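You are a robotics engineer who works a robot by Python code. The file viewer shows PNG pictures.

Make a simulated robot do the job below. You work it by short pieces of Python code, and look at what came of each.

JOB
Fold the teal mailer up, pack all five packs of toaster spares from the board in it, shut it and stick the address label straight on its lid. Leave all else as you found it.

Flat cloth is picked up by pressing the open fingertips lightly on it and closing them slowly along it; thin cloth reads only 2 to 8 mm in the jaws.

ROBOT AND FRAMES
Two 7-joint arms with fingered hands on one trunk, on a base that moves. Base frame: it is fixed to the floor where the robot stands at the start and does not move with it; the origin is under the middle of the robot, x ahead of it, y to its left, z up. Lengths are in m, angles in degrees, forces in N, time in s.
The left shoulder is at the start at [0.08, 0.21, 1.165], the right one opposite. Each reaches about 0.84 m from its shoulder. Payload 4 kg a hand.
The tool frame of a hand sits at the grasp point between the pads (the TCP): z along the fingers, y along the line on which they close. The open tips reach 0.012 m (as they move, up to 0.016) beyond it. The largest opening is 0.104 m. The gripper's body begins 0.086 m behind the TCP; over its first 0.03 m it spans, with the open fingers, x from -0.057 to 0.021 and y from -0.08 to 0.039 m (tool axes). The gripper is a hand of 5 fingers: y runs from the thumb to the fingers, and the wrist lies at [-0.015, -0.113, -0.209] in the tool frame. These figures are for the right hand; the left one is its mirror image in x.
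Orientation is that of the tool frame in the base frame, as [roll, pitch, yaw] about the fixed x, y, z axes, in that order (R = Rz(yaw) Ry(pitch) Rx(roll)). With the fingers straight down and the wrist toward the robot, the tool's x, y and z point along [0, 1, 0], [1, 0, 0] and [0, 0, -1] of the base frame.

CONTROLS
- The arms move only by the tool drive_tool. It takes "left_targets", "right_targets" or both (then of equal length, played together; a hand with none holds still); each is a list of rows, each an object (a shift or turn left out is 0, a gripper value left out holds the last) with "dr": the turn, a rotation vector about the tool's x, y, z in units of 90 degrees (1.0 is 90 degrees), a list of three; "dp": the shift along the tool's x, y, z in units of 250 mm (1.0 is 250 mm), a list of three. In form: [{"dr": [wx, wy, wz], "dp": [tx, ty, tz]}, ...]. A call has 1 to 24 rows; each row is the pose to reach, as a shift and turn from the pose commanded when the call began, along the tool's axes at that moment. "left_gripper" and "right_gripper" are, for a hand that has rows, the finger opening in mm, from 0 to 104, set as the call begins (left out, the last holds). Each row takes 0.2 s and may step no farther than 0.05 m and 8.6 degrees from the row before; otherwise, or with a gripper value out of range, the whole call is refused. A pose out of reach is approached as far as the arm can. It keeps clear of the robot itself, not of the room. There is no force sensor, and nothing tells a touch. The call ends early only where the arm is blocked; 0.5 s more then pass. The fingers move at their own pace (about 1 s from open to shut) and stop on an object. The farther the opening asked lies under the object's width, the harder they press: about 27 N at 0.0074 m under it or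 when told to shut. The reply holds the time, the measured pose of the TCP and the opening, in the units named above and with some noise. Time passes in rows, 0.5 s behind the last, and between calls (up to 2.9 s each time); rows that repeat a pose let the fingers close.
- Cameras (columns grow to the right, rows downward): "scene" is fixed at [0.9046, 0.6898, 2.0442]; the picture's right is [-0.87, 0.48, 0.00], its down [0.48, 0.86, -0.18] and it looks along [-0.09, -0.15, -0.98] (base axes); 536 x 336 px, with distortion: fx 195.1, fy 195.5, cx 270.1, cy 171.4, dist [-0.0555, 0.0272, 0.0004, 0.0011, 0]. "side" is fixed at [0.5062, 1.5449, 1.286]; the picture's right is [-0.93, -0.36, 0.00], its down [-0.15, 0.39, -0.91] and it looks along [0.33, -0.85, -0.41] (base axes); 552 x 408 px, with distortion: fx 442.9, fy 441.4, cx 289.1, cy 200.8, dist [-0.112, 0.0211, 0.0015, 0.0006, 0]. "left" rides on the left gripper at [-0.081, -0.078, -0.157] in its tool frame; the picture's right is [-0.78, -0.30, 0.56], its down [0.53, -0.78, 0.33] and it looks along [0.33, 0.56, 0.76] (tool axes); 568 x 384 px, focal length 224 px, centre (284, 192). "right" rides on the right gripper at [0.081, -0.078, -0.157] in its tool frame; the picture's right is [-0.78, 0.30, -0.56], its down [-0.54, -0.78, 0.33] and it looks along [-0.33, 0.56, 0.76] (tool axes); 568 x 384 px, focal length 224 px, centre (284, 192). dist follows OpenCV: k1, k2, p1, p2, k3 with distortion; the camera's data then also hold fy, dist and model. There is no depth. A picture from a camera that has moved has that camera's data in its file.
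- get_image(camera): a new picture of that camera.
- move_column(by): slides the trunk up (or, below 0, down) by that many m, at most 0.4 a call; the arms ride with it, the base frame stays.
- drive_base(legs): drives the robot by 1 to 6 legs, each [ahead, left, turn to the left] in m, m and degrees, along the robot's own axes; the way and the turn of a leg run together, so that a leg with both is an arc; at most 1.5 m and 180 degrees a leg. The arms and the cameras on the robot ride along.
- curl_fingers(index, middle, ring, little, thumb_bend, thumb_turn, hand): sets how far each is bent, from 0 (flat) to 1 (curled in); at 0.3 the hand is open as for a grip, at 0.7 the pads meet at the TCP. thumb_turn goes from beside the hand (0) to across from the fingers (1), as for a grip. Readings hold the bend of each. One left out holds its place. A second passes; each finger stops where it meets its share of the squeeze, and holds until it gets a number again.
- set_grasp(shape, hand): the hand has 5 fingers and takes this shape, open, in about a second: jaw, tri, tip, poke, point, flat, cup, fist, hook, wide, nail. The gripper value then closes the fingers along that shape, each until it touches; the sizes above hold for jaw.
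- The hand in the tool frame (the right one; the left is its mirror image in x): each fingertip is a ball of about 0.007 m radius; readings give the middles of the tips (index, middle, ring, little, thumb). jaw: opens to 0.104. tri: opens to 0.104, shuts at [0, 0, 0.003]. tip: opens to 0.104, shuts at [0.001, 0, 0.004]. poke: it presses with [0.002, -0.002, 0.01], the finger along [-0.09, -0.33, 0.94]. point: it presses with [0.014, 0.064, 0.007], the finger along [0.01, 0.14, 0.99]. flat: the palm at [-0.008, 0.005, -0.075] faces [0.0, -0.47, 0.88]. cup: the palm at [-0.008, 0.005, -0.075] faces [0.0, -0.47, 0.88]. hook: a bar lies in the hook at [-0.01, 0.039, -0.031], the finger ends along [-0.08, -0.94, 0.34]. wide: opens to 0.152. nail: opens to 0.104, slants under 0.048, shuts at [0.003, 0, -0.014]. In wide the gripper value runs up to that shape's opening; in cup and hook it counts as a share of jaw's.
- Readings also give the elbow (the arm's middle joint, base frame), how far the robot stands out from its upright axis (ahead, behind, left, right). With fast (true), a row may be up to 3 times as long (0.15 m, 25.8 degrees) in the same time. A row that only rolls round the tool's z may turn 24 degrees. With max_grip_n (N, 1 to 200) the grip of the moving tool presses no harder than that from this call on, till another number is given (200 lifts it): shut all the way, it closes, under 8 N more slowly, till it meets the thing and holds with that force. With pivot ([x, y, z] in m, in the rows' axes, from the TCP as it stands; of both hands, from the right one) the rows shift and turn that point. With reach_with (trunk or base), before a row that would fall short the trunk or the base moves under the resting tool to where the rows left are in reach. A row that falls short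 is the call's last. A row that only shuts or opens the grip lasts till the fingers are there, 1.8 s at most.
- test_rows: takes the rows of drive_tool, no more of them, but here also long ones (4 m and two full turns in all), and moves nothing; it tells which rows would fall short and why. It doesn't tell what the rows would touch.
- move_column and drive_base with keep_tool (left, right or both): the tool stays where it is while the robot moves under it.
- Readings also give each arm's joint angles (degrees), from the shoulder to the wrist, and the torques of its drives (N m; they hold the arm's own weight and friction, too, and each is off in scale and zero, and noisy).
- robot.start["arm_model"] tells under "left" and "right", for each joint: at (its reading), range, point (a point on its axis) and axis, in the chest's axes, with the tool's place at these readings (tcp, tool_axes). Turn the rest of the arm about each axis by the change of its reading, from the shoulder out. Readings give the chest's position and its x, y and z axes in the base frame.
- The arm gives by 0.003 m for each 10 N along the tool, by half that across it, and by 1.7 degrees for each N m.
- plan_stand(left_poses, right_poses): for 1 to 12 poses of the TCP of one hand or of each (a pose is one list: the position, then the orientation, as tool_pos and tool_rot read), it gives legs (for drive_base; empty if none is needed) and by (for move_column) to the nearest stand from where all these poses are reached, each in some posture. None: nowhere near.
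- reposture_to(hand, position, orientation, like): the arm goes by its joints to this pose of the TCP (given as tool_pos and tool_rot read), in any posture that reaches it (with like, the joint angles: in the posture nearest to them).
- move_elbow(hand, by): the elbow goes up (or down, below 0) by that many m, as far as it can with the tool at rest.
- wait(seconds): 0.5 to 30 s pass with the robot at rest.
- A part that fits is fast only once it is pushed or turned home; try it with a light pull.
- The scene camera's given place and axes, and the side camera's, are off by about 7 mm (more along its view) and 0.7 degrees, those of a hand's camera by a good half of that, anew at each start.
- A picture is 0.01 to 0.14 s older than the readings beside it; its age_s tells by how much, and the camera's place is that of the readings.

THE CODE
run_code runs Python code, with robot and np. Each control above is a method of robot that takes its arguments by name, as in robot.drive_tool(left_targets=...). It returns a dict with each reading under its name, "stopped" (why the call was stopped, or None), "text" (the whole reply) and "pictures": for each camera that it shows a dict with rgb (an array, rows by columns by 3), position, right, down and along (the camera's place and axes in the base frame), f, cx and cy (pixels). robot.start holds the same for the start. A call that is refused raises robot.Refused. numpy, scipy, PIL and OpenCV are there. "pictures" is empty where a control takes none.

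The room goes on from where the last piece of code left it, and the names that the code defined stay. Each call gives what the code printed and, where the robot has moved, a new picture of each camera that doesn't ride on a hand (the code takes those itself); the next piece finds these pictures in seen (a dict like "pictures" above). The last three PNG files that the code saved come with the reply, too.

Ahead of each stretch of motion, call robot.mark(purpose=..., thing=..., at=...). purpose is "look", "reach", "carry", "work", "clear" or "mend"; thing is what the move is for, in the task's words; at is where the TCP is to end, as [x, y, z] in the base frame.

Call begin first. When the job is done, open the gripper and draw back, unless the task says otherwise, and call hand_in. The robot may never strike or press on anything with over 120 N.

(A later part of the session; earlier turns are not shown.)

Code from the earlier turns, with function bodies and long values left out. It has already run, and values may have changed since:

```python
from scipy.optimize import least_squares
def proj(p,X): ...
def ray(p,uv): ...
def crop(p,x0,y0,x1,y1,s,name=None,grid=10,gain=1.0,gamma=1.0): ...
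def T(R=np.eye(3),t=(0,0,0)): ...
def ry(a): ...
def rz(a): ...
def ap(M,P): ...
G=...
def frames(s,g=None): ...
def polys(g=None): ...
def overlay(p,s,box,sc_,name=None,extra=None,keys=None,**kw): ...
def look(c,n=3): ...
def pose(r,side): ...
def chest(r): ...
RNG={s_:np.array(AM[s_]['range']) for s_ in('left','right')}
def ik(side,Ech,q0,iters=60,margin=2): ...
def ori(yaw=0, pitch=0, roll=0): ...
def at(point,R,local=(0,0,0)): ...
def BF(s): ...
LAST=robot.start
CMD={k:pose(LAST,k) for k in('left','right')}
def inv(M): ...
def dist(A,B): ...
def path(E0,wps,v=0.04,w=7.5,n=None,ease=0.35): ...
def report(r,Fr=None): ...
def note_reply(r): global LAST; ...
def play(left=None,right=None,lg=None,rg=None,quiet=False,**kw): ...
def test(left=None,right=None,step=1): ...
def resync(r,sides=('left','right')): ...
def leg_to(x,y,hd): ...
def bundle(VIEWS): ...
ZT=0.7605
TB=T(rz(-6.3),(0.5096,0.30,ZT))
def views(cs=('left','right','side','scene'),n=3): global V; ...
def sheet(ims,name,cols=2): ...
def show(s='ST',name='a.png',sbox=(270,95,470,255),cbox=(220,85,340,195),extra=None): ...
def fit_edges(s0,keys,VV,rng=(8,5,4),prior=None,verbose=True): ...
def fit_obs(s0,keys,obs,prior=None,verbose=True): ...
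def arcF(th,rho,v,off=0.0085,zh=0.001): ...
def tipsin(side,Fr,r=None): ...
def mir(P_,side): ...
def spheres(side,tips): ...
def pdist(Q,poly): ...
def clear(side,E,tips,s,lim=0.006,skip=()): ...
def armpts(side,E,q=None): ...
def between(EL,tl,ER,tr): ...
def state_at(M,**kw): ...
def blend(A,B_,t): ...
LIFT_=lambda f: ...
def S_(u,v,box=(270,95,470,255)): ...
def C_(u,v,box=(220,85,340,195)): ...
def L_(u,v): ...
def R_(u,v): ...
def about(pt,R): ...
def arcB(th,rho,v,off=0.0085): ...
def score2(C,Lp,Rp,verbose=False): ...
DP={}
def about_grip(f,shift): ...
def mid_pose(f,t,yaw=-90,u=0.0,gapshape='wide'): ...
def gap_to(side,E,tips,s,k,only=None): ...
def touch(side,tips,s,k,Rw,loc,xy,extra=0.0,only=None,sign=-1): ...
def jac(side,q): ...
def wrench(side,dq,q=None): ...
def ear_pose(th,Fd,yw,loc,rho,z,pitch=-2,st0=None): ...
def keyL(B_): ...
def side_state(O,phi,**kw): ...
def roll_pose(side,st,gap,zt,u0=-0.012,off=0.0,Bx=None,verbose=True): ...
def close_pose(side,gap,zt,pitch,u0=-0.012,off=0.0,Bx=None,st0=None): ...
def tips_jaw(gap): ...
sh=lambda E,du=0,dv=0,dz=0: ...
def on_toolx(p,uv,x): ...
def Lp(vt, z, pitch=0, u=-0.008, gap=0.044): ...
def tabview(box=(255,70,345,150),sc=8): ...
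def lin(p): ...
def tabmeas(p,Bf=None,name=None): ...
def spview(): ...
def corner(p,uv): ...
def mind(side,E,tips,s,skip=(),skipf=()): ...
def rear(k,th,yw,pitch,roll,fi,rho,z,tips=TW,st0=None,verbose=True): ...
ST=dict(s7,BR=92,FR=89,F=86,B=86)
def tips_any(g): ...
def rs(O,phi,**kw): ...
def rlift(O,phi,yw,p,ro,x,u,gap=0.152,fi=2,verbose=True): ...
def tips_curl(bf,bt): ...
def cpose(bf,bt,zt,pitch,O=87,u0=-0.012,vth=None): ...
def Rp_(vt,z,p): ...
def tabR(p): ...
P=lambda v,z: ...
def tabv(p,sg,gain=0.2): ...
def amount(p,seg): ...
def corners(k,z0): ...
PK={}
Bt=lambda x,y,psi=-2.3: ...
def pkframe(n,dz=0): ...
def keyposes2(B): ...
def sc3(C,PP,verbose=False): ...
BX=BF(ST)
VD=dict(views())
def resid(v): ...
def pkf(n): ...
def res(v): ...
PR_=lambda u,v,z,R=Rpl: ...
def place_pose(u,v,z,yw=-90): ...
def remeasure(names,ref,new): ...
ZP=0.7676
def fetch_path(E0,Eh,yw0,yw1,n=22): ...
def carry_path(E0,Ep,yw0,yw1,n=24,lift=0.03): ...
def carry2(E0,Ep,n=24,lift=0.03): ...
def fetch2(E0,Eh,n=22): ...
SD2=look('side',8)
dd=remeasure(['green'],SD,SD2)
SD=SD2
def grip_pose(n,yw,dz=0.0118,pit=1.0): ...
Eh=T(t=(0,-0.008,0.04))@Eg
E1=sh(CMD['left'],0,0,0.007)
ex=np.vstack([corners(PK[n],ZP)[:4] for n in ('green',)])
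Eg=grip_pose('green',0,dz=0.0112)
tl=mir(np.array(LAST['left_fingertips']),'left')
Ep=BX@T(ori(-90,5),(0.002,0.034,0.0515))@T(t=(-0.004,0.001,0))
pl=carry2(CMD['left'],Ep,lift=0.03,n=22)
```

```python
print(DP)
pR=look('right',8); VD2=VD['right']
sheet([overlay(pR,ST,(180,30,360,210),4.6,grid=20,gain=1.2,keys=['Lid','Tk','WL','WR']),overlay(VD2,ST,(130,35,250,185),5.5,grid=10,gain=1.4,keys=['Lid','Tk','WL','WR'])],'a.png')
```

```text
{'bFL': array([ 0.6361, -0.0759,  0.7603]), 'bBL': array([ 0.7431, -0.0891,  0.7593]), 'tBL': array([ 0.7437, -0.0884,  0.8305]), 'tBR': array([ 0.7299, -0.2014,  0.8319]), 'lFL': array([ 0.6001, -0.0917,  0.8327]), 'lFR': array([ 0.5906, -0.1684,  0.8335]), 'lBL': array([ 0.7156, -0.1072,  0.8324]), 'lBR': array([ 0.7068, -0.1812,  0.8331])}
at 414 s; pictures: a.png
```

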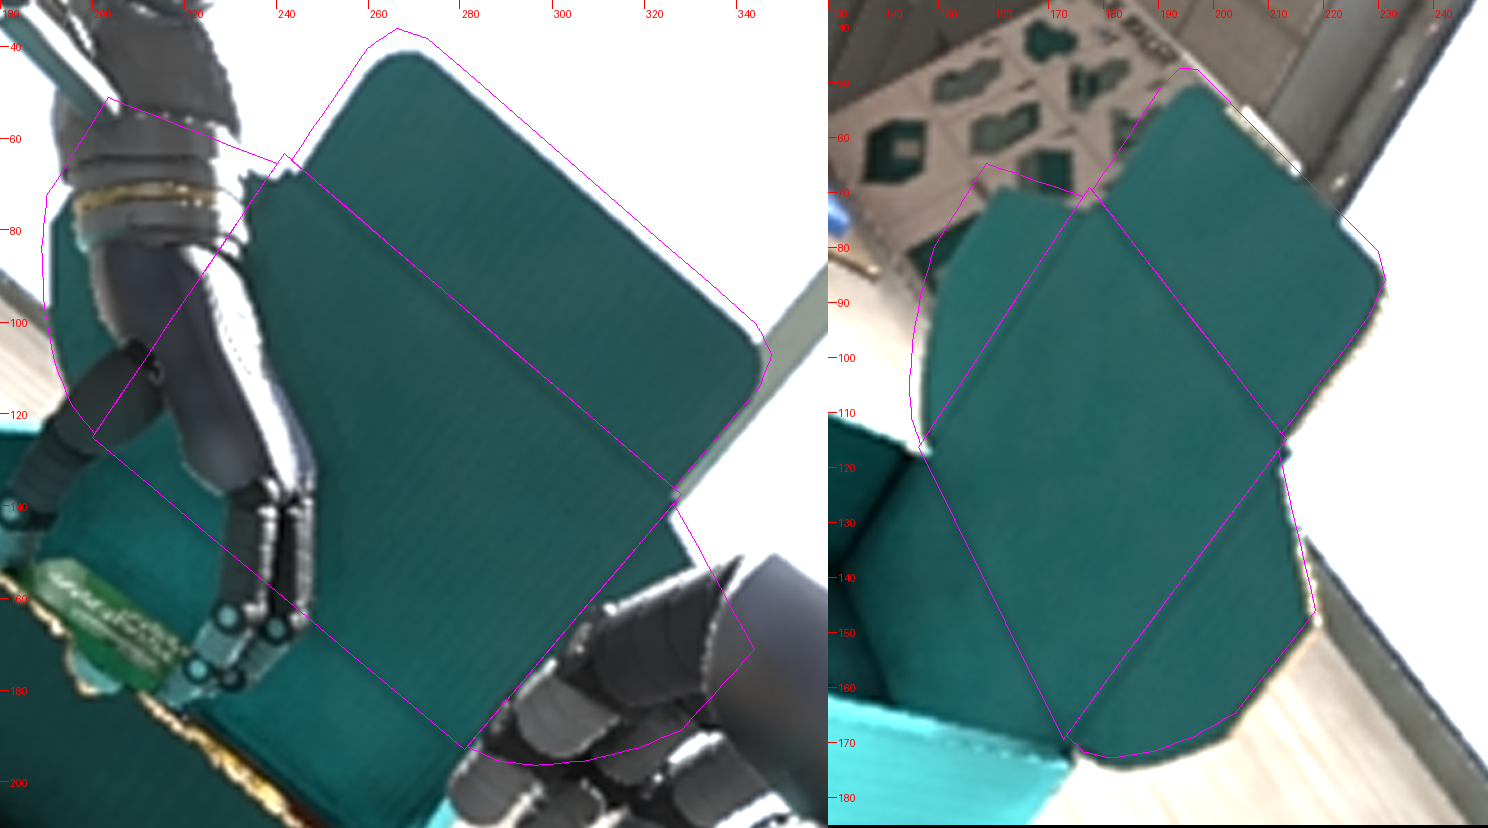

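```python
SDc=VD['side']; ll,bl,lt,bt,lw=G['ll'],G['bl'],G['lt'],G['bt'],G['lw']
crop(SDc,335,75,415,195,9,'a.png',grid=10,gain=1.5)
def fitlid(obs,keys,gk):
    def res(v):
        t=dict(ST); t.update(zip(keys,v[:len(keys)])); g=dict(G,wy1=0.072,wy2=0.12,wy3=0.145); g0=dict(g); g.update(zip(gk,v[len(keys):])); Fm=frames(t,g); r=[]
        for p,k,f,uv in obs:
            loc=np.array(f(g),float)
            if loc.ndim==1: r+=list(proj(p,ap(Fm[k],np.r_[loc,0]))[0]-uv)
            else:
                W=ap(Fm[k],np.c_[loc,[0,0]]); d=ray(p,uv)[0]; n=np.cross(W[0]-p['position'],W[1]-p['position']); r.append(p['f']*d@n/np.linalg.norm(n))
        r+=[(t[k]-ST[k])/{'x':0.0015,'y':0.0015,'z':0.001,'yaw':0.4,'B':1}.get(k,10) for k in keys]+[(g[k]-g0[k])/0.002 for k in gk]
        return np.array(r)
    g=dict(G,wy1=0.072,wy2=0.12,wy3=0.145)
    o=least_squares(res,[ST[k] for k in keys]+[g[k] for k in gk],x_scale=[0.001 if k in'xyz' else 1 for k in keys]+[0.001]*len(gk),loss='soft_l1')
    print(dict(zip(keys+gk,o.x.round(4))),o.fun.round(1)); return dict(zip(keys+gk,o.x))
top_=lambda g:((g['lt'],-.1),(g['lt'],.1))
obs=[(pR,'WL',lambda g:(g['lw'],-g['wy2']),(205.5,55.5)),(pR,'WL',lambda g:(g['lw'],-g['wy1']),(190.5,78)),(pR,'WL',lambda g:(0,-g['wy3']),(240,68.5)),(pR,'Lid',lambda g:(0,g['bl']),(201.5,126)),
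(pR,'Tk',top_,(290.4,57)),(pR,'Tk',top_,(335.4,95)),(pR,'Lid',lambda g:(g['ll'],-g['bl']),(327.5,139)),
(VD2,'WL',lambda g:(g['lw'],-g['wy2']),(161,69)),(VD2,'WL',lambda g:(0,-g['wy3']),(177,73)),(VD2,'WR',lambda g:(g['lw'],g['wy2']),(219.5,148.5)),(VD2,'WR',lambda g:(g['lw'],g['wy1']),(202.7,169)),
(VD2,'Lid',lambda g:(0,g['bl']),(149,117.5)),(VD2,'Lid',lambda g:(0,-g['bl']),(174.5,171)),(VD2,'Tk',top_,(210,61.5)),(VD2,'Tk',top_,(226,79)),(VD2,'Lid',lambda g:(g['ll'],-g['bl']),(213.5,117))]
ft=fitlid(obs,['x','y','z','yaw','B','Lid','Tk','WL','WR'],['ll','lt','lw','wy1','wy2','wy3'])
```

```text
{'x': np.float64(0.6431), 'y': np.float64(0.3381), 'z': np.float64(0.7602), 'yaw': np.float64(-8.5127), 'B': np.float64(84.7724), 'Lid': np.float64(0.8647), 'Tk': np.float64(-1.5172), 'WL': np.float64(5.487), 'WR': np.float64(-0.6394), 'll': np.float64(0.1488), 'lt': np.float64(0.0712), 'lw': np.float64(0.0689), 'wy1': np.float64(0.0657), 'wy2': np.float64(0.1182), 'wy3': np.float64(0.1432)} [-0.3 -0.5  0.4 -0.2  0.4 -0.4 -0.5  0.3 -0.4  0.2  0.3  0.1  0.6 -0.7
  0.1 -0.1 -0.4 -0.1  0.6 -0.4 -1.3  0.3 -0.7 -0.2  0.4 -0.3  0.4 -0.1
  0.8 -1.  -1.8 -0.5 -1.2  0.1 -0.2 -0.5 -0.1 -0.5 -0.1 -0.2 -3.2 -0.9
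 -0.9]
at 414 s; pictures: a.png
```

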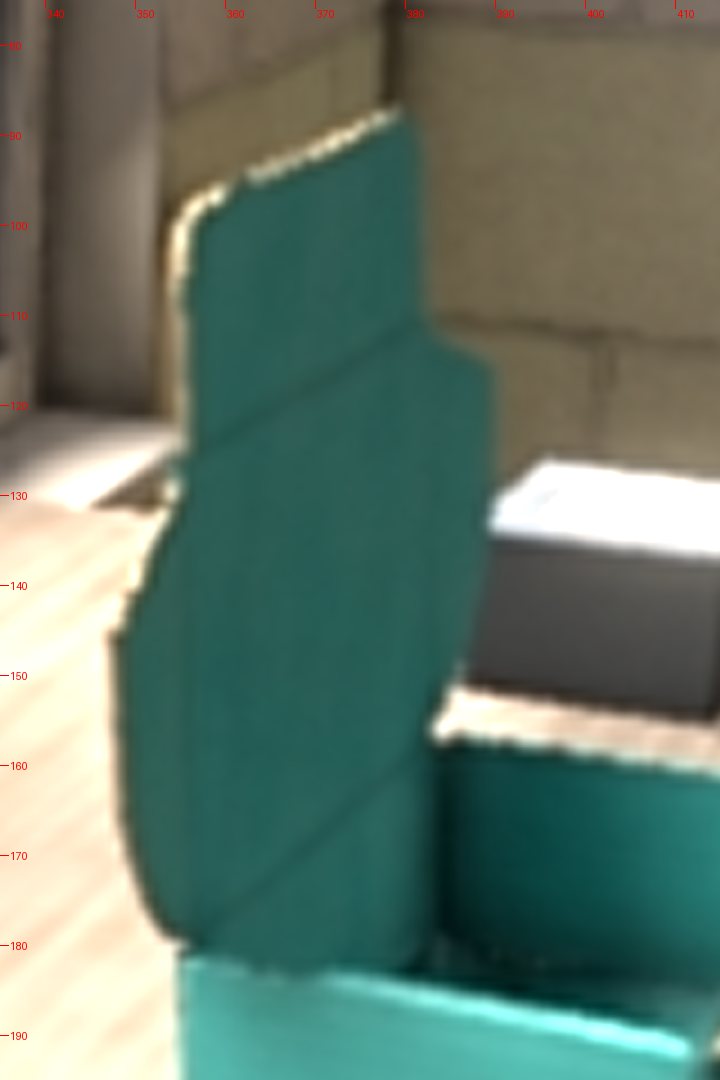

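```python
ST.update(x=0.6431,y=0.3381,z=0.7612,yaw=-8.45,B=85.2,Lid=0.6,Tk=-0.5,WL=4,WR=-0.5); G['ll']=0.149; G['lt']=0.071
BX=BF(ST); RB=BX[:3,:3]
_polys0=polys
def polys(g=None):
    Pm=_polys0(g); w=[(0,0.002),(0.015,0.005),(0.03,0.014),(0.047,0.031),(0.06,0.049),(0.069,0.066),(0.069,0.118),(0,0.143)]
    Pm['WL']=np.array([(x,-y,0) for x,y in w]); Pm['WR']=np.array([(x,y,0) for x,y in w]); return Pm
def lidst(th,W,Tk=-0.5,WR=None): return dict(ST,Lid=180-ST['B']-th,WL=W,WR=W if WR is None else WR,Tk=Tk)
T104=tips_jaw(0.104)
def wing_pose(side,th,W,x,y,yaw=68,pitch=30,extra=0.0):
    sg=1 if side=='left' else -1; k='WL' if side=='left' else 'WR'
    return touch(side,T104,lidst(th,W),k,RB@ori(-sg*yaw,pitch),mir(T104,side)[0],(x,-sg*y),extra=extra,only=('index','middle','ring','little'))
SEQ=[(94.2,2,0.055,0.098),(84,4,0.055,0.098),(79,11,0.055,0.098),(76,22,0.054,0.098),(76,36,0.053,0.098),(77,52,0.052,0.098),(78,68,0.051,0.098),(78,82,0.05,0.098),(74,93,0.05,0.098),(60,94,0.049,0.099),(42,94,0.047,0.101)]
for pit in (30,):
    for th,W,x,y in SEQ:
        E,n,c=wing_pose('left',th,W,x,y,pitch=pit)
        print(th,W,n,c.round(3),ap(inv(BX)@E,mir(T104,'left')[0])[0].round(3),clear('left',E,T104,lidst(th,W),0.012,skip=('WL',)))
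def tuck_pose(th,Tk,pitch,x=0.048,v=-0.01,extra=0.0,yaw=0,tips=None):
    tips=T104 if tips is None else tips
    return touch('right',tips,lidst(th,90,Tk),'Tk',RB@ori(yaw,pitch),tips[1],(x,v),extra=extra,only=('index','middle','ring','little'))
out=[]
for pit in (20,30,40):
    Lp_=[wing_pose('left',*SEQ[i],pitch=pit)[0] for i in (0,4,8,10)]; Rq=[wing_pose('right',*SEQ[i],pitch=pit)[0] for i in (0,4,8,10)]
    Rq+=[tuck_pose(42,0,15)[0],tuck_pose(42,104,35)[0],tuck_pose(20,104,35)[0]]
    for x in (-0.35,-0.38):
        for z in (1.17,1.23,1.29,1.35):
            C=TB@T(rz(-2),(x,0.07,z-ZT))
            tot=0
            for side,PP,q in(('left',Lp_,[10,45,-10,50,40,-85,-70]),('right',Rq,[-10,45,10,50,-40,-85,70])):
                for E in PP:
                    q,e,pts=ik(side,inv(C)@E,q,80); m=np.minimum(q-RNG[side][:,0],RNG[side][:,1]-q); tot+=e*100+np.sum(np.clip((28-m)/25,0,1)**2); q=np.array(q); q[3]=max(q[3],25)
            out.append((round(tot,2),pit,x,z))
out.sort(); print(out[:8])
```

```text
94.2 2 index2 [ 0.072 -0.117 -0.008] [0.105 0.167 0.176] 
84 4 index2 [ 0.072 -0.118 -0.008] [0.082 0.168 0.178] 
79 11 index2 [ 0.066 -0.112 -0.008] [0.063 0.168 0.175] 
76 22 indexT [ 0.054 -0.098 -0.008] [0.047 0.165 0.172] 
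76 36 indexT [ 0.053 -0.098 -0.009] [0.036 0.16  0.169] 
77 52 indexT [ 0.052 -0.098 -0.008] [0.026 0.151 0.167] 
78 68 indexT [ 0.051 -0.098 -0.009] [0.02  0.139 0.166] 
78 82 indexT [ 0.05  -0.098 -0.009] [0.015 0.127 0.165] 
74 93 indexT [ 0.05  -0.098 -0.008] [0.008 0.118 0.16 ] 
60 94 indexT [ 0.049 -0.099 -0.008] [-0.009  0.117  0.14 ] 
42 94 indexT [ 0.047 -0.101 -0.009] [-0.024  0.117  0.112] 
[(np.float64(0.06), 20, -0.38, 1.35), (np.float64(0.26), 30, -0.38, 1.29), (np.float64(0.3), 20, -0.38, 1.29), (np.float64(0.68), 20, -0.35, 1.29), (np.float64(1.13), 30, -0.38, 1.23), (np.float64(1.15), 40, -0.38, 1.23), (np.float64(1.49), 40, -0.35, 1.23), (np.float64(1.55), 20, -0.38, 1.23)]
at 414 s; pictures: none, as the robot has not moved
```

```python
E1=sh(CMD['left'],0,0,0.003)
robot.mark(purpose='clear',thing='pack of toaster spares (feet)',at=sh(E1,0,0,0.15)[:3,3].tolist())
r=play(left=[E1,E1],lg=92,max_grip_n=200,quiet=True); print(r['left_finger_gap'],tipsin('left',BX).round(4).tolist())
r=robot.move_column(by=0.15); note_reply(r); resync(r); report(r,BX); print(r['chest position'])
views()
sheet([crop(V['left'],150,120,450,384,3.0,grid=20,gain=1.4),crop(V['right'],60,60,400,384,2.4,grid=20,gain=1.4)],'a.png')
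```

```text
reply: ["left joints allow a turn about the tool's z of: [40.0, -140.0]"]
0.0897 [[-0.0101, -0.0198, 0.0576], [0.0075, -0.021, 0.0567], [0.0234, -0.0201, 0.0603], [0.0391, -0.0174, 0.0781], [-0.004, 0.0863, 0.0488]]
left pos [-0.0032  0.034   0.2039] lag mm [0. 0. 0.] deg 0.0 gap 0.0897 q [-16, 48, -17, 57, 42, -72, -45] tq [-0.29, 14.18, 2.38, 5.98, 0.59, 0.52, -0.09]
right pos [-0.2089 -0.1264  0.3   ] lag mm [0. 0. 0.] deg 0.0 gap 0.0435 q [18, 19, 48, 108, 66, -114, -65] tq [0.17, 7.73, -0.47, 5.65, 1.23, 0.63, 0.24]
t 418.3 stopped None
[0.1947, 0.7109, 1.2935]
at 418 s; pictures: scene, side, a.png
```

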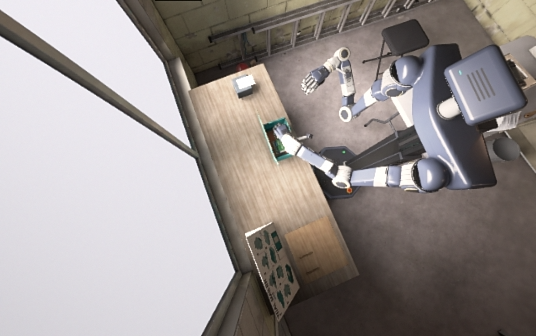

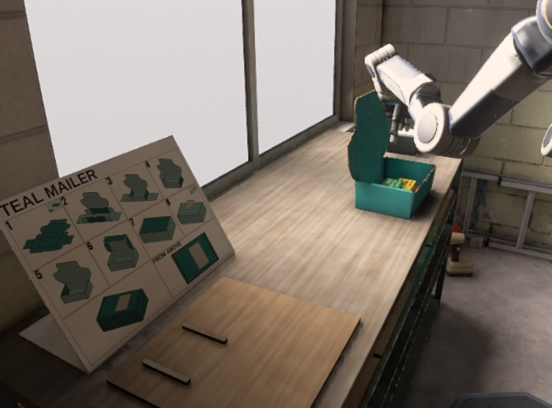

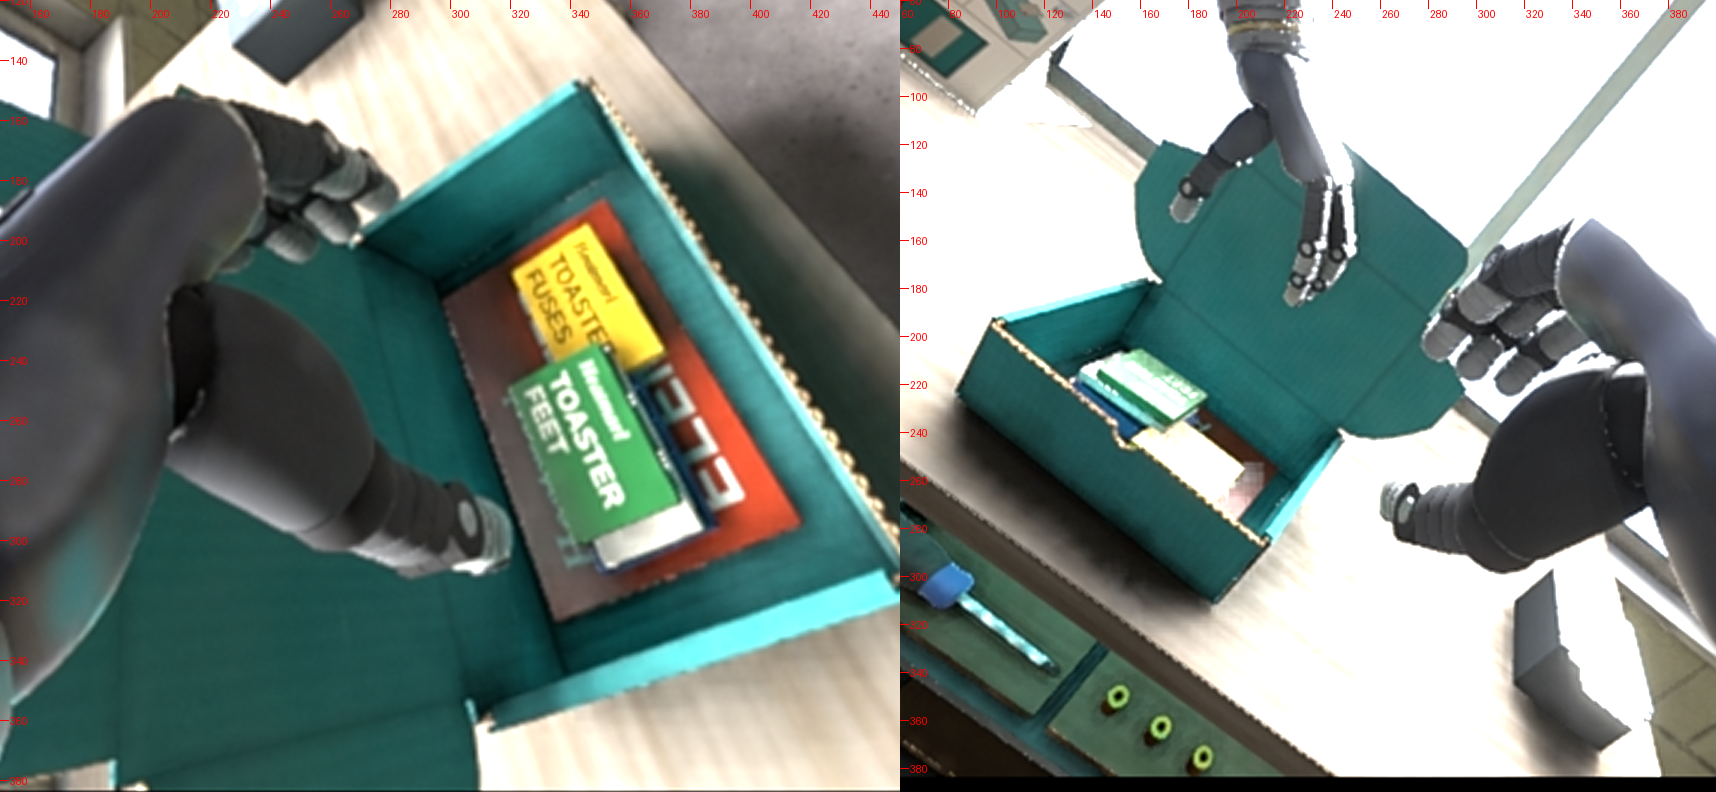

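```python
LI_=mir(T104,'left')[0]; RI_=T104[0]
def tipP(side,u,v,z,yaw=68,pitch=28):
    sg=1 if side=='left' else -1
    return BX@at((u,sg*v,z),ori(-sg*yaw,pitch),mir(T104,side)[0])
ELa=tipP('left',0.0,0.13,0.205,80,15); ELb=tipP('left',0.085,0.235,0.195)
pl=path(CMD['left'],[ELa,ELb],v=0.04); print(len(pl)); test(left=pl)
print([round(mind('left',E,T104,ST)[0]*1000) for E in pl])
CG=TB@T(rz(-2),(-0.382,0.07,chest(LAST)[2,3]-ZT)); hdG=np.degrees(np.arctan2(CG[1,0],CG[0,0])); leg=leg_to(CG[0,3],CG[1,3],hdG); print(leg)
C0_=chest(LAST); q=armpts('left',ELb)[0]
for t in np.linspace(0,1,5):
    th=np.radians(leg[2]*t); Vm_=np.eye(2) if t==0 else np.array([[np.sin(th),-(1-np.cos(th))],[1-np.cos(th),np.sin(th)]])/th
    d=Vm_@np.array(leg[:2])*t; C=C0_@T(rz(leg[2]*t),(d[0],d[1],0)); M=inv(TB)@C@inv(C0_); q,e,_=ik('left',inv(C)@ELb,q)
    print(ap(inv(TB),C[:3,3])[0][:2].round(3),'R',ap(M,CMD['right'][:3,3])[0].round(2),q.round(0),round(e,4))
```

```text
8
left every row is in reach
left fingertips at the last pose, as now bent (base frame): [[0.76, 0.562, 0.953], [0.777, 0.566, 0.953], [0.793, 0.571, 0.955], [0.806, 0.584, 0.971], [0.744, 0.656, 0.903]]
[47, 48, 45, 40, 32, 19, 31, 46]
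[0.03819686030901047, -0.30324599180420797, 16.35308157382253]
[-0.358  0.374] R [-0.08 -0.07  0.3 ] [ 16.  19.  -1.  78.  61. -72. -73.] 0.0001
[-0.37   0.298] R [-0.07 -0.12  0.3 ] [ 21.  25.   0.  71.  63. -80. -79.] 0.0
[-0.377  0.222] R [-0.04 -0.17  0.3 ] [ 25.  31.   1.  62.  64. -87. -85.] 0.0001
[-0.378  0.146] R [-0.02 -0.23  0.3 ] [ 28.  39.   1.  50.  65. -92. -92.] 0.0001
[-0.374  0.07 ] R [ 0.01 -0.28  0.3 ] [  31.   49.   -0.   34.   64.  -95. -101.] 0.0
at 418 s; pictures: scene, side
```

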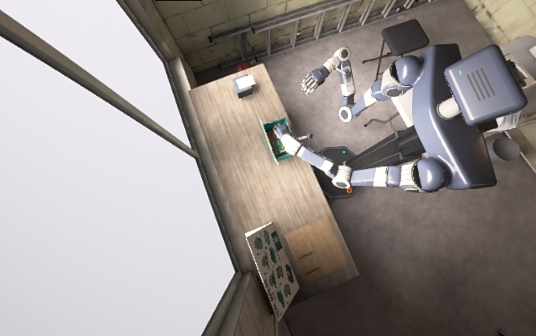

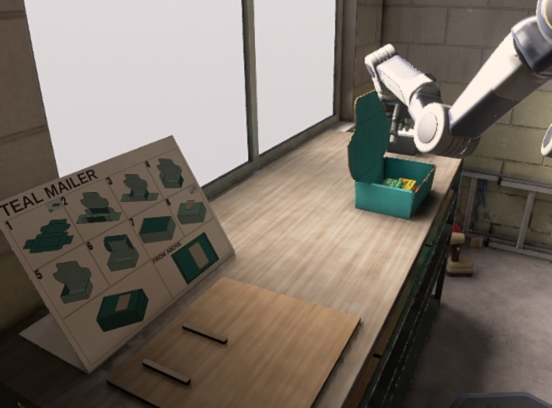

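```python
robot.mark(purpose='reach',thing='teal mailer (lid wings)',at=ELb[:3,3].tolist())
r=play(left=pl,lg=104)
CG=TB@T(rz(-2),(-0.372,0.065,0)); hdG=np.degrees(np.arctan2(CG[1,0],CG[0,0])); leg=leg_to(CG[0,3],CG[1,3],hdG)
r=robot.drive_base(legs=[leg],keep_tool='left'); note_reply(r); resync(r); report(r,BX); print(r['robot x, y, heading'],ap(inv(TB),r['chest position']).round(3),dist(CMD['left'],ELb))
views()
show(ST,'a.png',(330,75,510,255),(240,85,350,195))
```

```text
reply: ["left joints allow a turn about the tool's z of: [130.0, -250.0]"]
left pos [0.0716 0.286  0.1705] lag mm [ 1.1 -0.8  0.5] deg 0.3 gap 0.1043 q [15, 20, 0, 78, 61, -73, -73] tq [-0.76, 9.38, 1.2, 5.45, 1.05, 0.35, -0.11]
right pos [-0.2087 -0.1251  0.3011] lag mm [0.2 1.2 1.1] deg 0.1 gap 0.0435 q [18, 18, 48, 108, 66, -114, -65] tq [-0.34, 7.2, -0.38, 5.27, 1.23, 0.77, 0.17]
t 420.9 stopped None
left pos [0.0717 0.286  0.1709] lag mm [0. 0. 0.] deg 0.0 gap 0.1043 q [32, 46, 1, 38, 63, -97, -100] tq [-0.31, 13.22, 1.59, 5.06, 1.19, -0.24, -0.09]
right pos [-0.0967 -0.3327  0.301 ] lag mm [0. 0. 0.] deg 0.0 gap 0.0435 q [18, 18, 48, 108, 66, -114, -65] tq [-0.39, 7.15, -0.43, 5.18, 1.15, 0.85, 0.18]
t 427.6 stopped None
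[0.1527, 0.4049, -8.7] [[-0.365  0.068  0.532]] (np.float64(0.0017468824325726356), np.float64(0.36393342864747763))
at 428 s; pictures: scene, side, a.png
```

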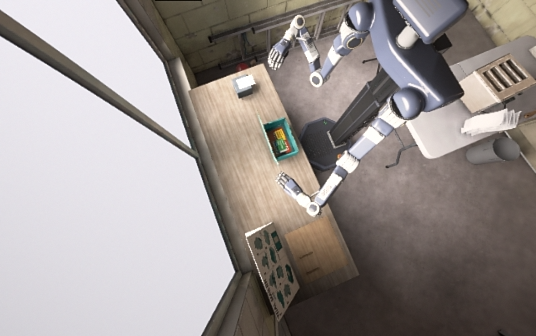

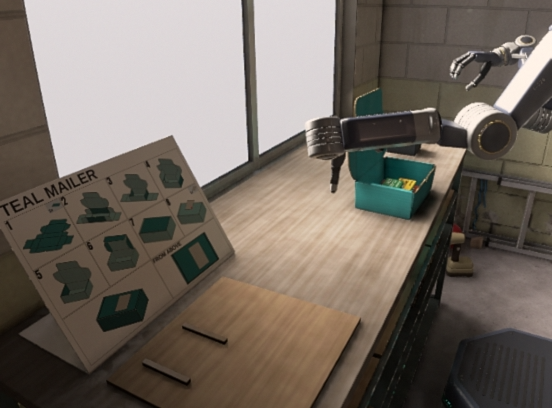

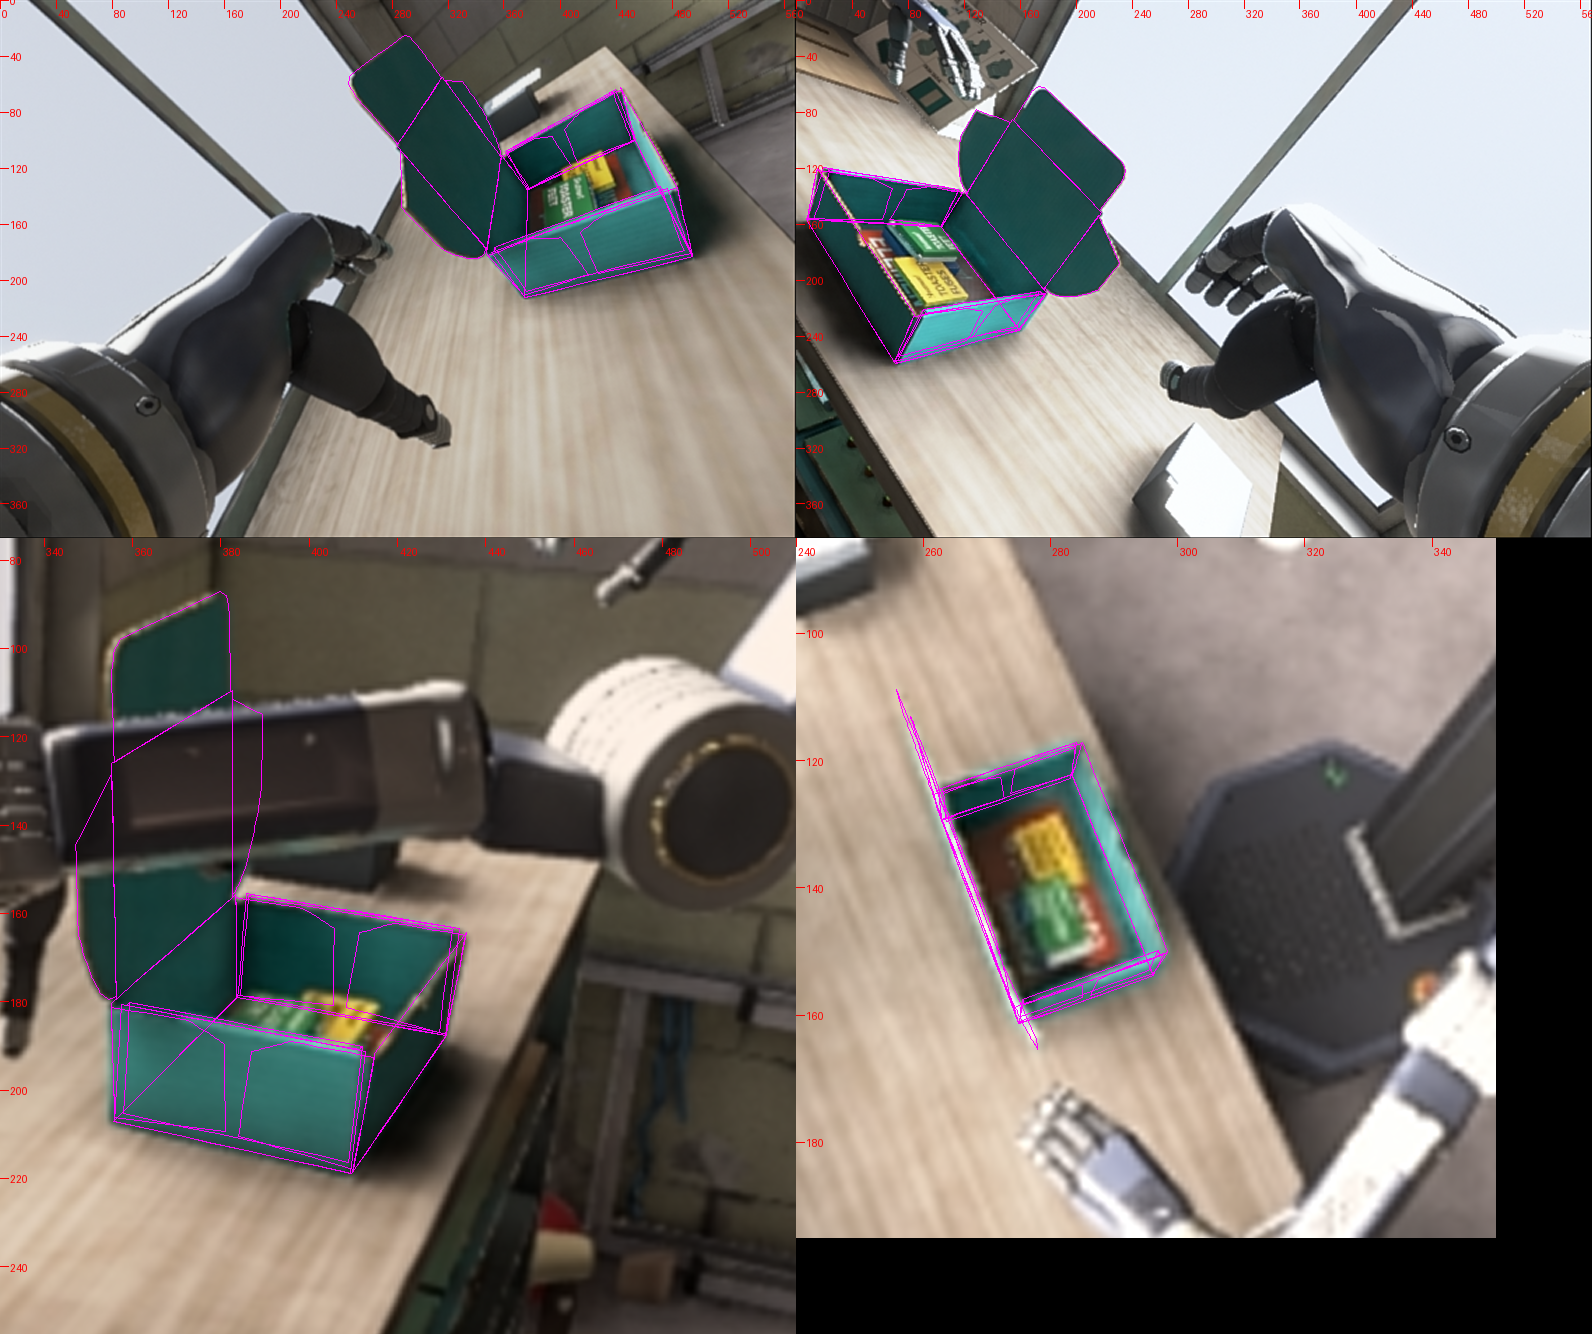

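```python
WLp=[wing_pose('left',*q,pitch=28)[0] for q in SEQ]; WRp=[wing_pose('right',*q,pitch=28)[0] for q in SEQ]
aL=[tipP('left',0.120,0.205,0.181),tipP('left',0.118,0.172,0.177)]
aR=[tipP('right',0.07,0.265,0.22,62),tipP('right',0.120,0.205,0.181),tipP('right',0.118,0.172,0.177)]
pr0=path(CMD['right'],aR,v=[0.045,0.03,0.018]); pl0=path(CMD['left'],aL,v=[0.03,0.018]); pl0=[CMD['left']]*(len(pr0)-len(pl0))+pl0
pl1=path(aL[-1],WLp[:5],v=0.014,ease=0.15); pr1=path(aR[-1],WRp[:5],n=len(pl1),v=0.014,ease=0.15)
print(len(pr0),len(pl1),len(pr1)); test(left=pl0+pl1,right=pr0+pr1)
print([round(mind('left',E,T104,ST)[0]*1000) for E in pl0],[round(mind('right',E,T104,ST)[0]*1000) for E in pr0])
for E in (aL[0],aL[1],WLp[4],WLp[-1]): print(armpts('left',E)[0].round(0))
q=None
for E in pr0[::3]+[aR[-1],WRp[4],WRp[-1]]: q=armpts('right',E,q)[0]; print(q.round(0))
```

```text
10 7 7
left every row is in reach
left fingertips at the last pose, as now bent (base frame): [[0.701, 0.491, 0.929], [0.718, 0.495, 0.928], [0.734, 0.5, 0.931], [0.746, 0.514, 0.948], [0.683, 0.596, 0.875]]
right every row is in reach
right fingertips at the last pose, as now bent (base frame): [[0.642, 0.152, 0.915], [0.656, 0.144, 0.915], [0.669, 0.134, 0.918], [0.681, 0.123, 0.931], [0.62, 0.104, 0.888]]
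[45, 45, 45, 45, 45, 45, 37, 32, 25, 16] [193, 157, 122, 94, 75, 53, 36, 25, 17, 11]
[  27.   52.    1.   26.   63.  -90. -103.]
[  24.   47.    1.   34.   64.  -88. -100.]
[ 27.  28.   1.  61.  64. -95. -93.]
[ 25.  14.   1.  69.  65. -90. -98.]
[  17.   22.   45.  100.   62. -112.  -71.]
[  21.   38.   33.   62.   47. -108.  -92.]
[  21.   51.   27.   30.   42.  -95. -105.]
[  14.   48.   27.   35.   44.  -93. -102.]
[  14.   48.   27.   35.   44.  -93. -102.]
[   8.   30.   31.   62.   49. -101.  -97.]
[  -0.   15.   33.   70.   56.  -95. -101.]
at 428 s; pictures: scene, side
```

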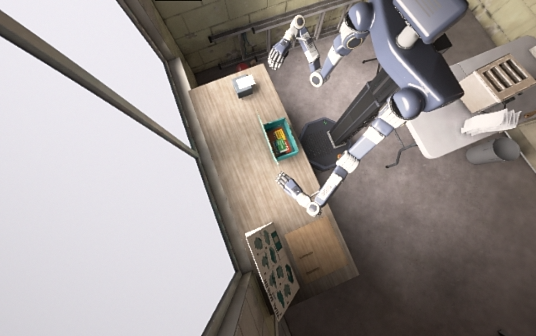

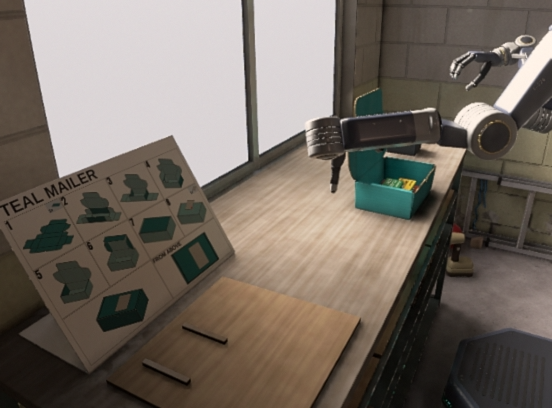

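```python
pl1=path(aL[-1],WLp[:4],v=0.013,ease=0.15); pr1=path(aR[-1],WRp[:4],n=len(pl1),v=0.013,ease=0.15)
robot.mark(purpose='work',thing='teal mailer (fold lid wings)',at=WLp[-1][:3,3].tolist())
r=play(left=pl0+pl1,right=pr0+pr1,rg=104)
views()
s=lidst(76,22)
show(s,'a.png',(330,75,510,255),(240,85,350,195))
sheet([crop(V['left'],200,0,500,260,2.8,grid=20,gain=1.3),crop(V['right'],70,0,370,260,2.8,grid=20,gain=1.3)],'b.png')
```

```text
reply: ["left joints allow a turn about the tool's z of: [90.0, -280.0]", "right joints allow a turn about the tool's z of: [280.0, -90.0]"]
left pos [0.033  0.2175 0.1476] lag mm [0.1 0.5 1.1] deg 0.2 gap 0.1052 q [26, 30, 2, 59, 63, -95, -94] tq [-0.83, 10.3, 0.93, 5.12, 1.29, -0.29, -0.12]
right pos [ 0.0323 -0.2174  0.1466] lag mm [-0.6 -0.4  0.1] deg 0.2 gap 0.1052 q [12, 32, 26, 59, 51, -100, -97] tq [-0.19, 11.96, -0.28, 5.93, 1.2, -0.43, 0.14]
t 431.2 stopped None
at 431 s; pictures: scene, side, a.png, b.png
```

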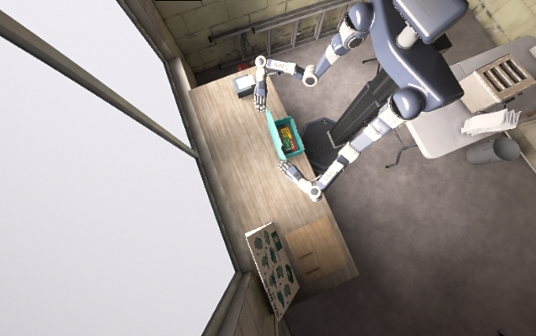

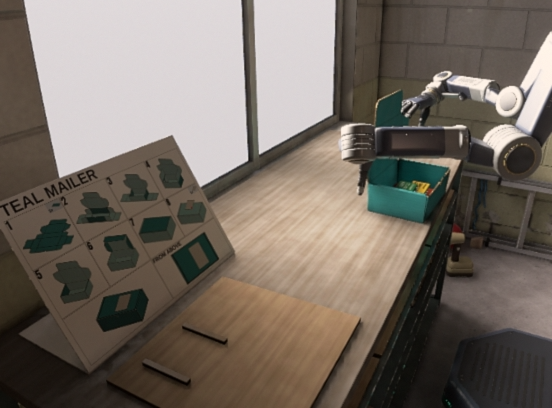

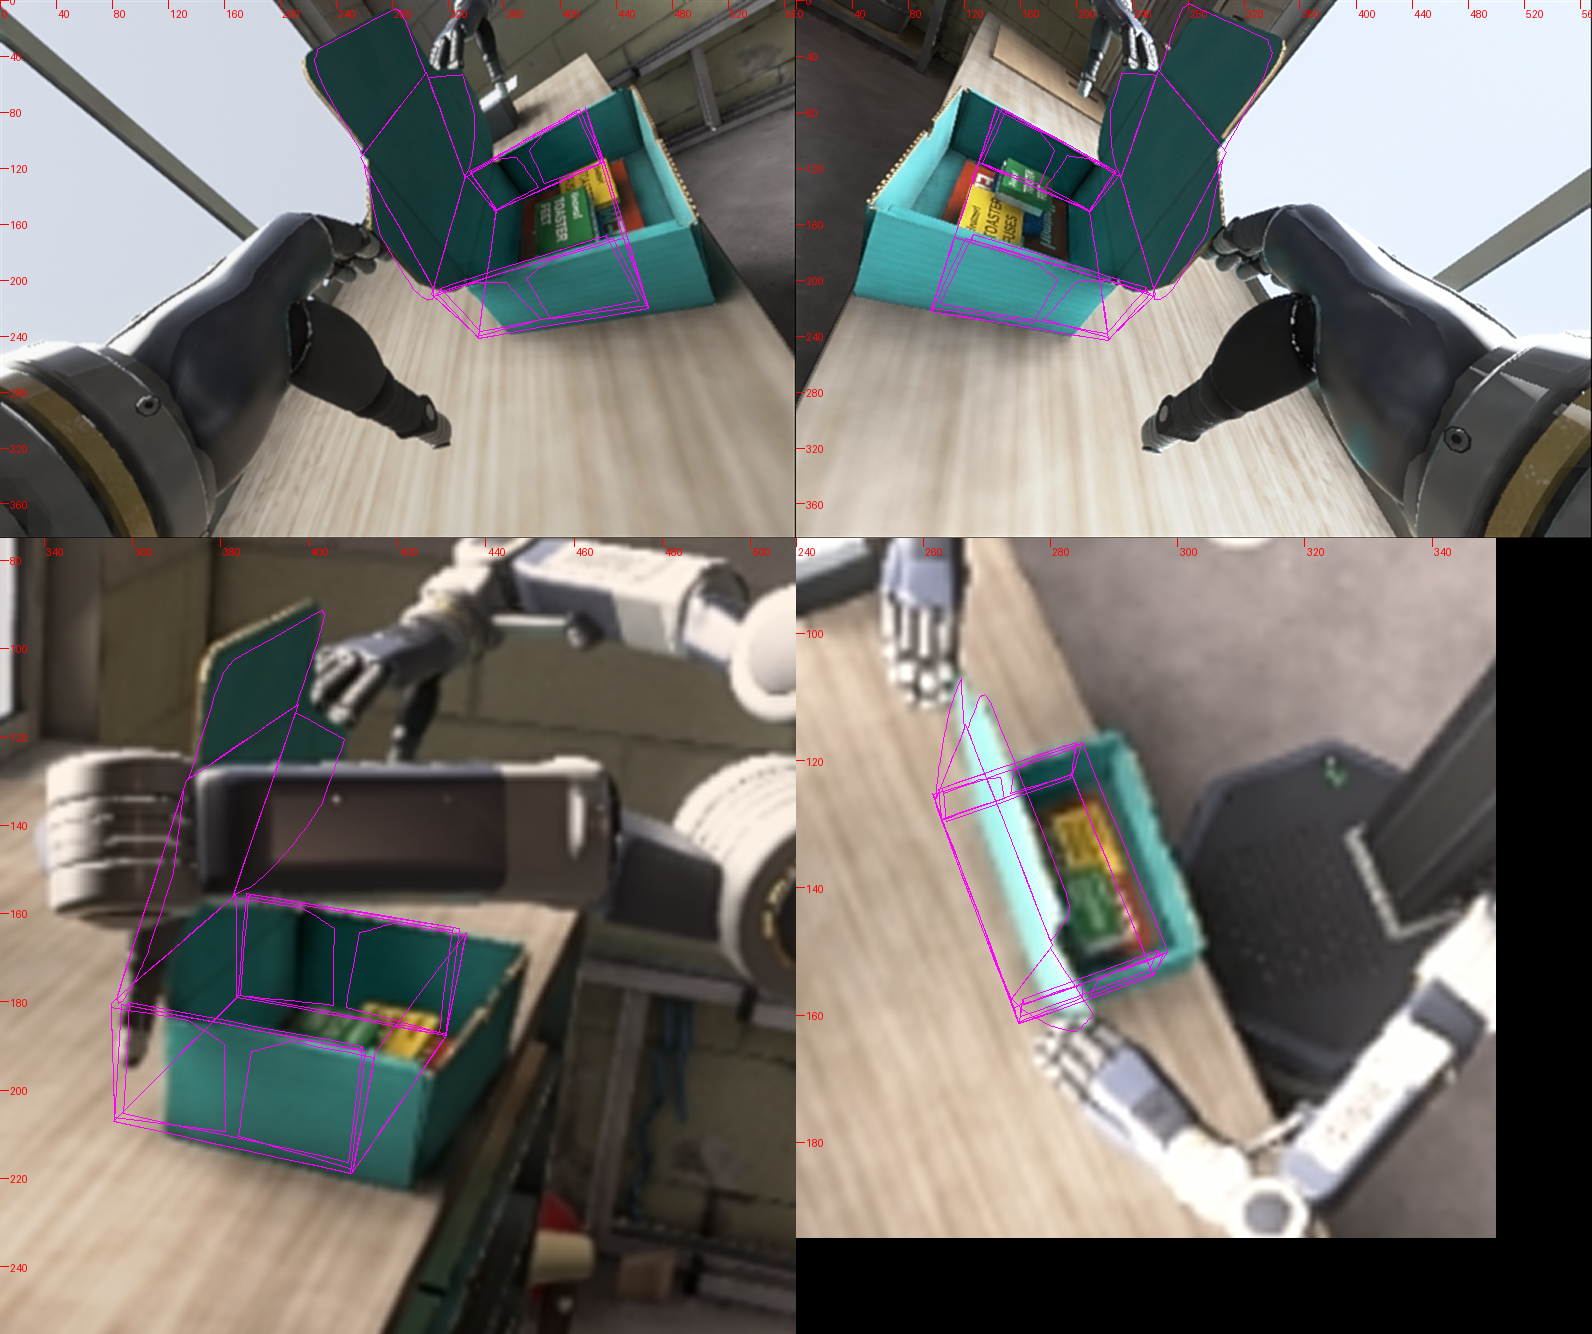

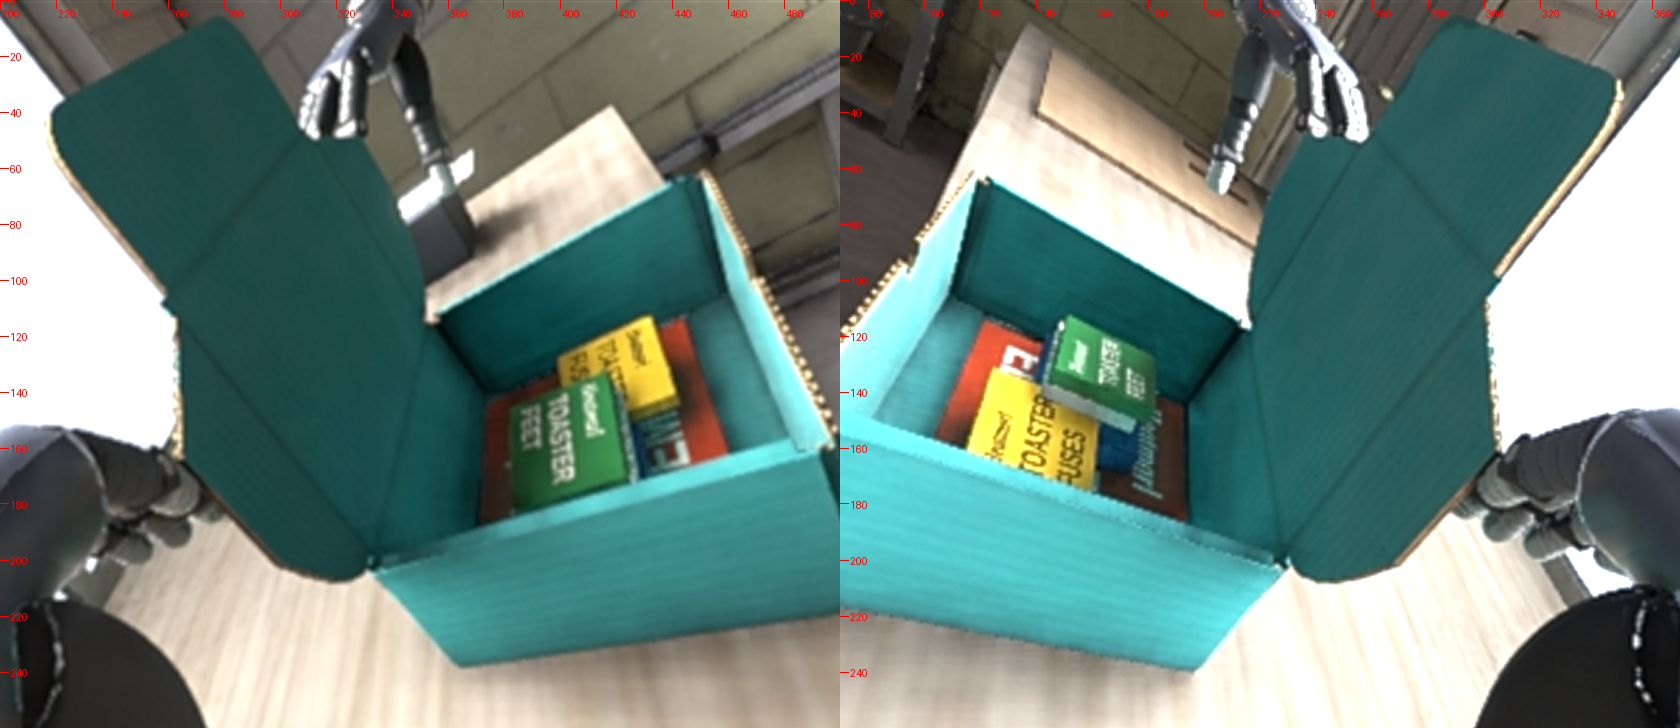

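```python
pL,pR=V['left'],V['right']; hf,bf,a_=G['hf'],G['bf'],G['a']; ll,bl=G['ll'],G['bl']
obs=[(pL,'OL',(0,-0.076),(364.5,238.5)),(pL,'OL',(0.08,-0.076),(332,201)),(pL,'F',(hf,bf),(451,61)),(pL,'Lid',(ll,bl),(258,108)),(pL,'Lid',(ll,-bl),(308,48)),(pL,'WL',(0.069,-0.118),(263,163)),(pL,'WL',(0.069,-0.066),(298,201)),(pL,'Lid',(0,-bl),(353,114)),(pL,'Tk',((0.071,-.1),(0.071,.1)),(250,19)),(pL,'WR',(0.069,0.118),(329,49)),
(pR,'OR',(0,0.076),(197,240)),(pR,'OR',(0.08,0.076),(231,203)),(pR,'F',(hf,-bf),(117.5,61)),(pR,'Lid',(ll,-bl),(305.5,100)),(pR,'Lid',(ll,bl),(258,48)),(pR,'WR',(0.069,0.118),(305,162)),(pR,'WR',(0.069,0.066),(269,202)),(pR,'Lid',(0,bl),(215,117)),(pR,'WL',(0.069,-0.118),(237,49))]
d=RB@np.array([-0.04,0,0]); s=dict(ST,x=ST['x']+d[0],y=ST['y']+d[1],Lid=5,WL=12,WR=10)
s=fit_obs(s,['x','y','yaw','B','Lid','Tk','WL','WR','pitch'],obs)
print(ap(inv(BX),[s['x'],s['y'],ZT]),ap(inv(TB),[s['x'],s['y'],ZT]))
show(s,'a.png',(330,75,510,255),(240,85,350,195))
for side,k in(('left','WL'),('right','WR')): print(ap(inv(frames(s)[k])@pose(LAST,side),LAST[side+'_fingertips'])[:2].round(4))
```

```text
x 0.6052(0.0009) y 0.3441(0.0007) yaw -9.832(0.3) B 88.95(1) Lid 1.337(2) Tk 2.544(5) WL 11.16(1) WR 3.912(1) pitch 0.4418(0.3) | res [-0.5 -1.2  1.7  1.2 -3.9 -0.2 -0.6 -1.1 -0.4 -2.2 -1.   0.1  0.  -0.2
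 -0.8  1.7  0.  -1.7 -0.4 -0.7 -0.1 -4.  -0.3  0.8  0.4 -0.5  1.2  0.7
 -1.5  0.1  0.3 -1.   0.2 -0.9  0.5 -0.8 -1.1]
[[-0.0384  0.0003  0.    ]] [[0.0902 0.0543 0.    ]]
[[ 0.0554 -0.0929 -0.0135]
 [ 0.0569 -0.092  -0.03  ]]
[[ 0.0529  0.0911 -0.0138]
 [ 0.0556  0.0908 -0.0297]]
at 431 s; pictures: a.png
```

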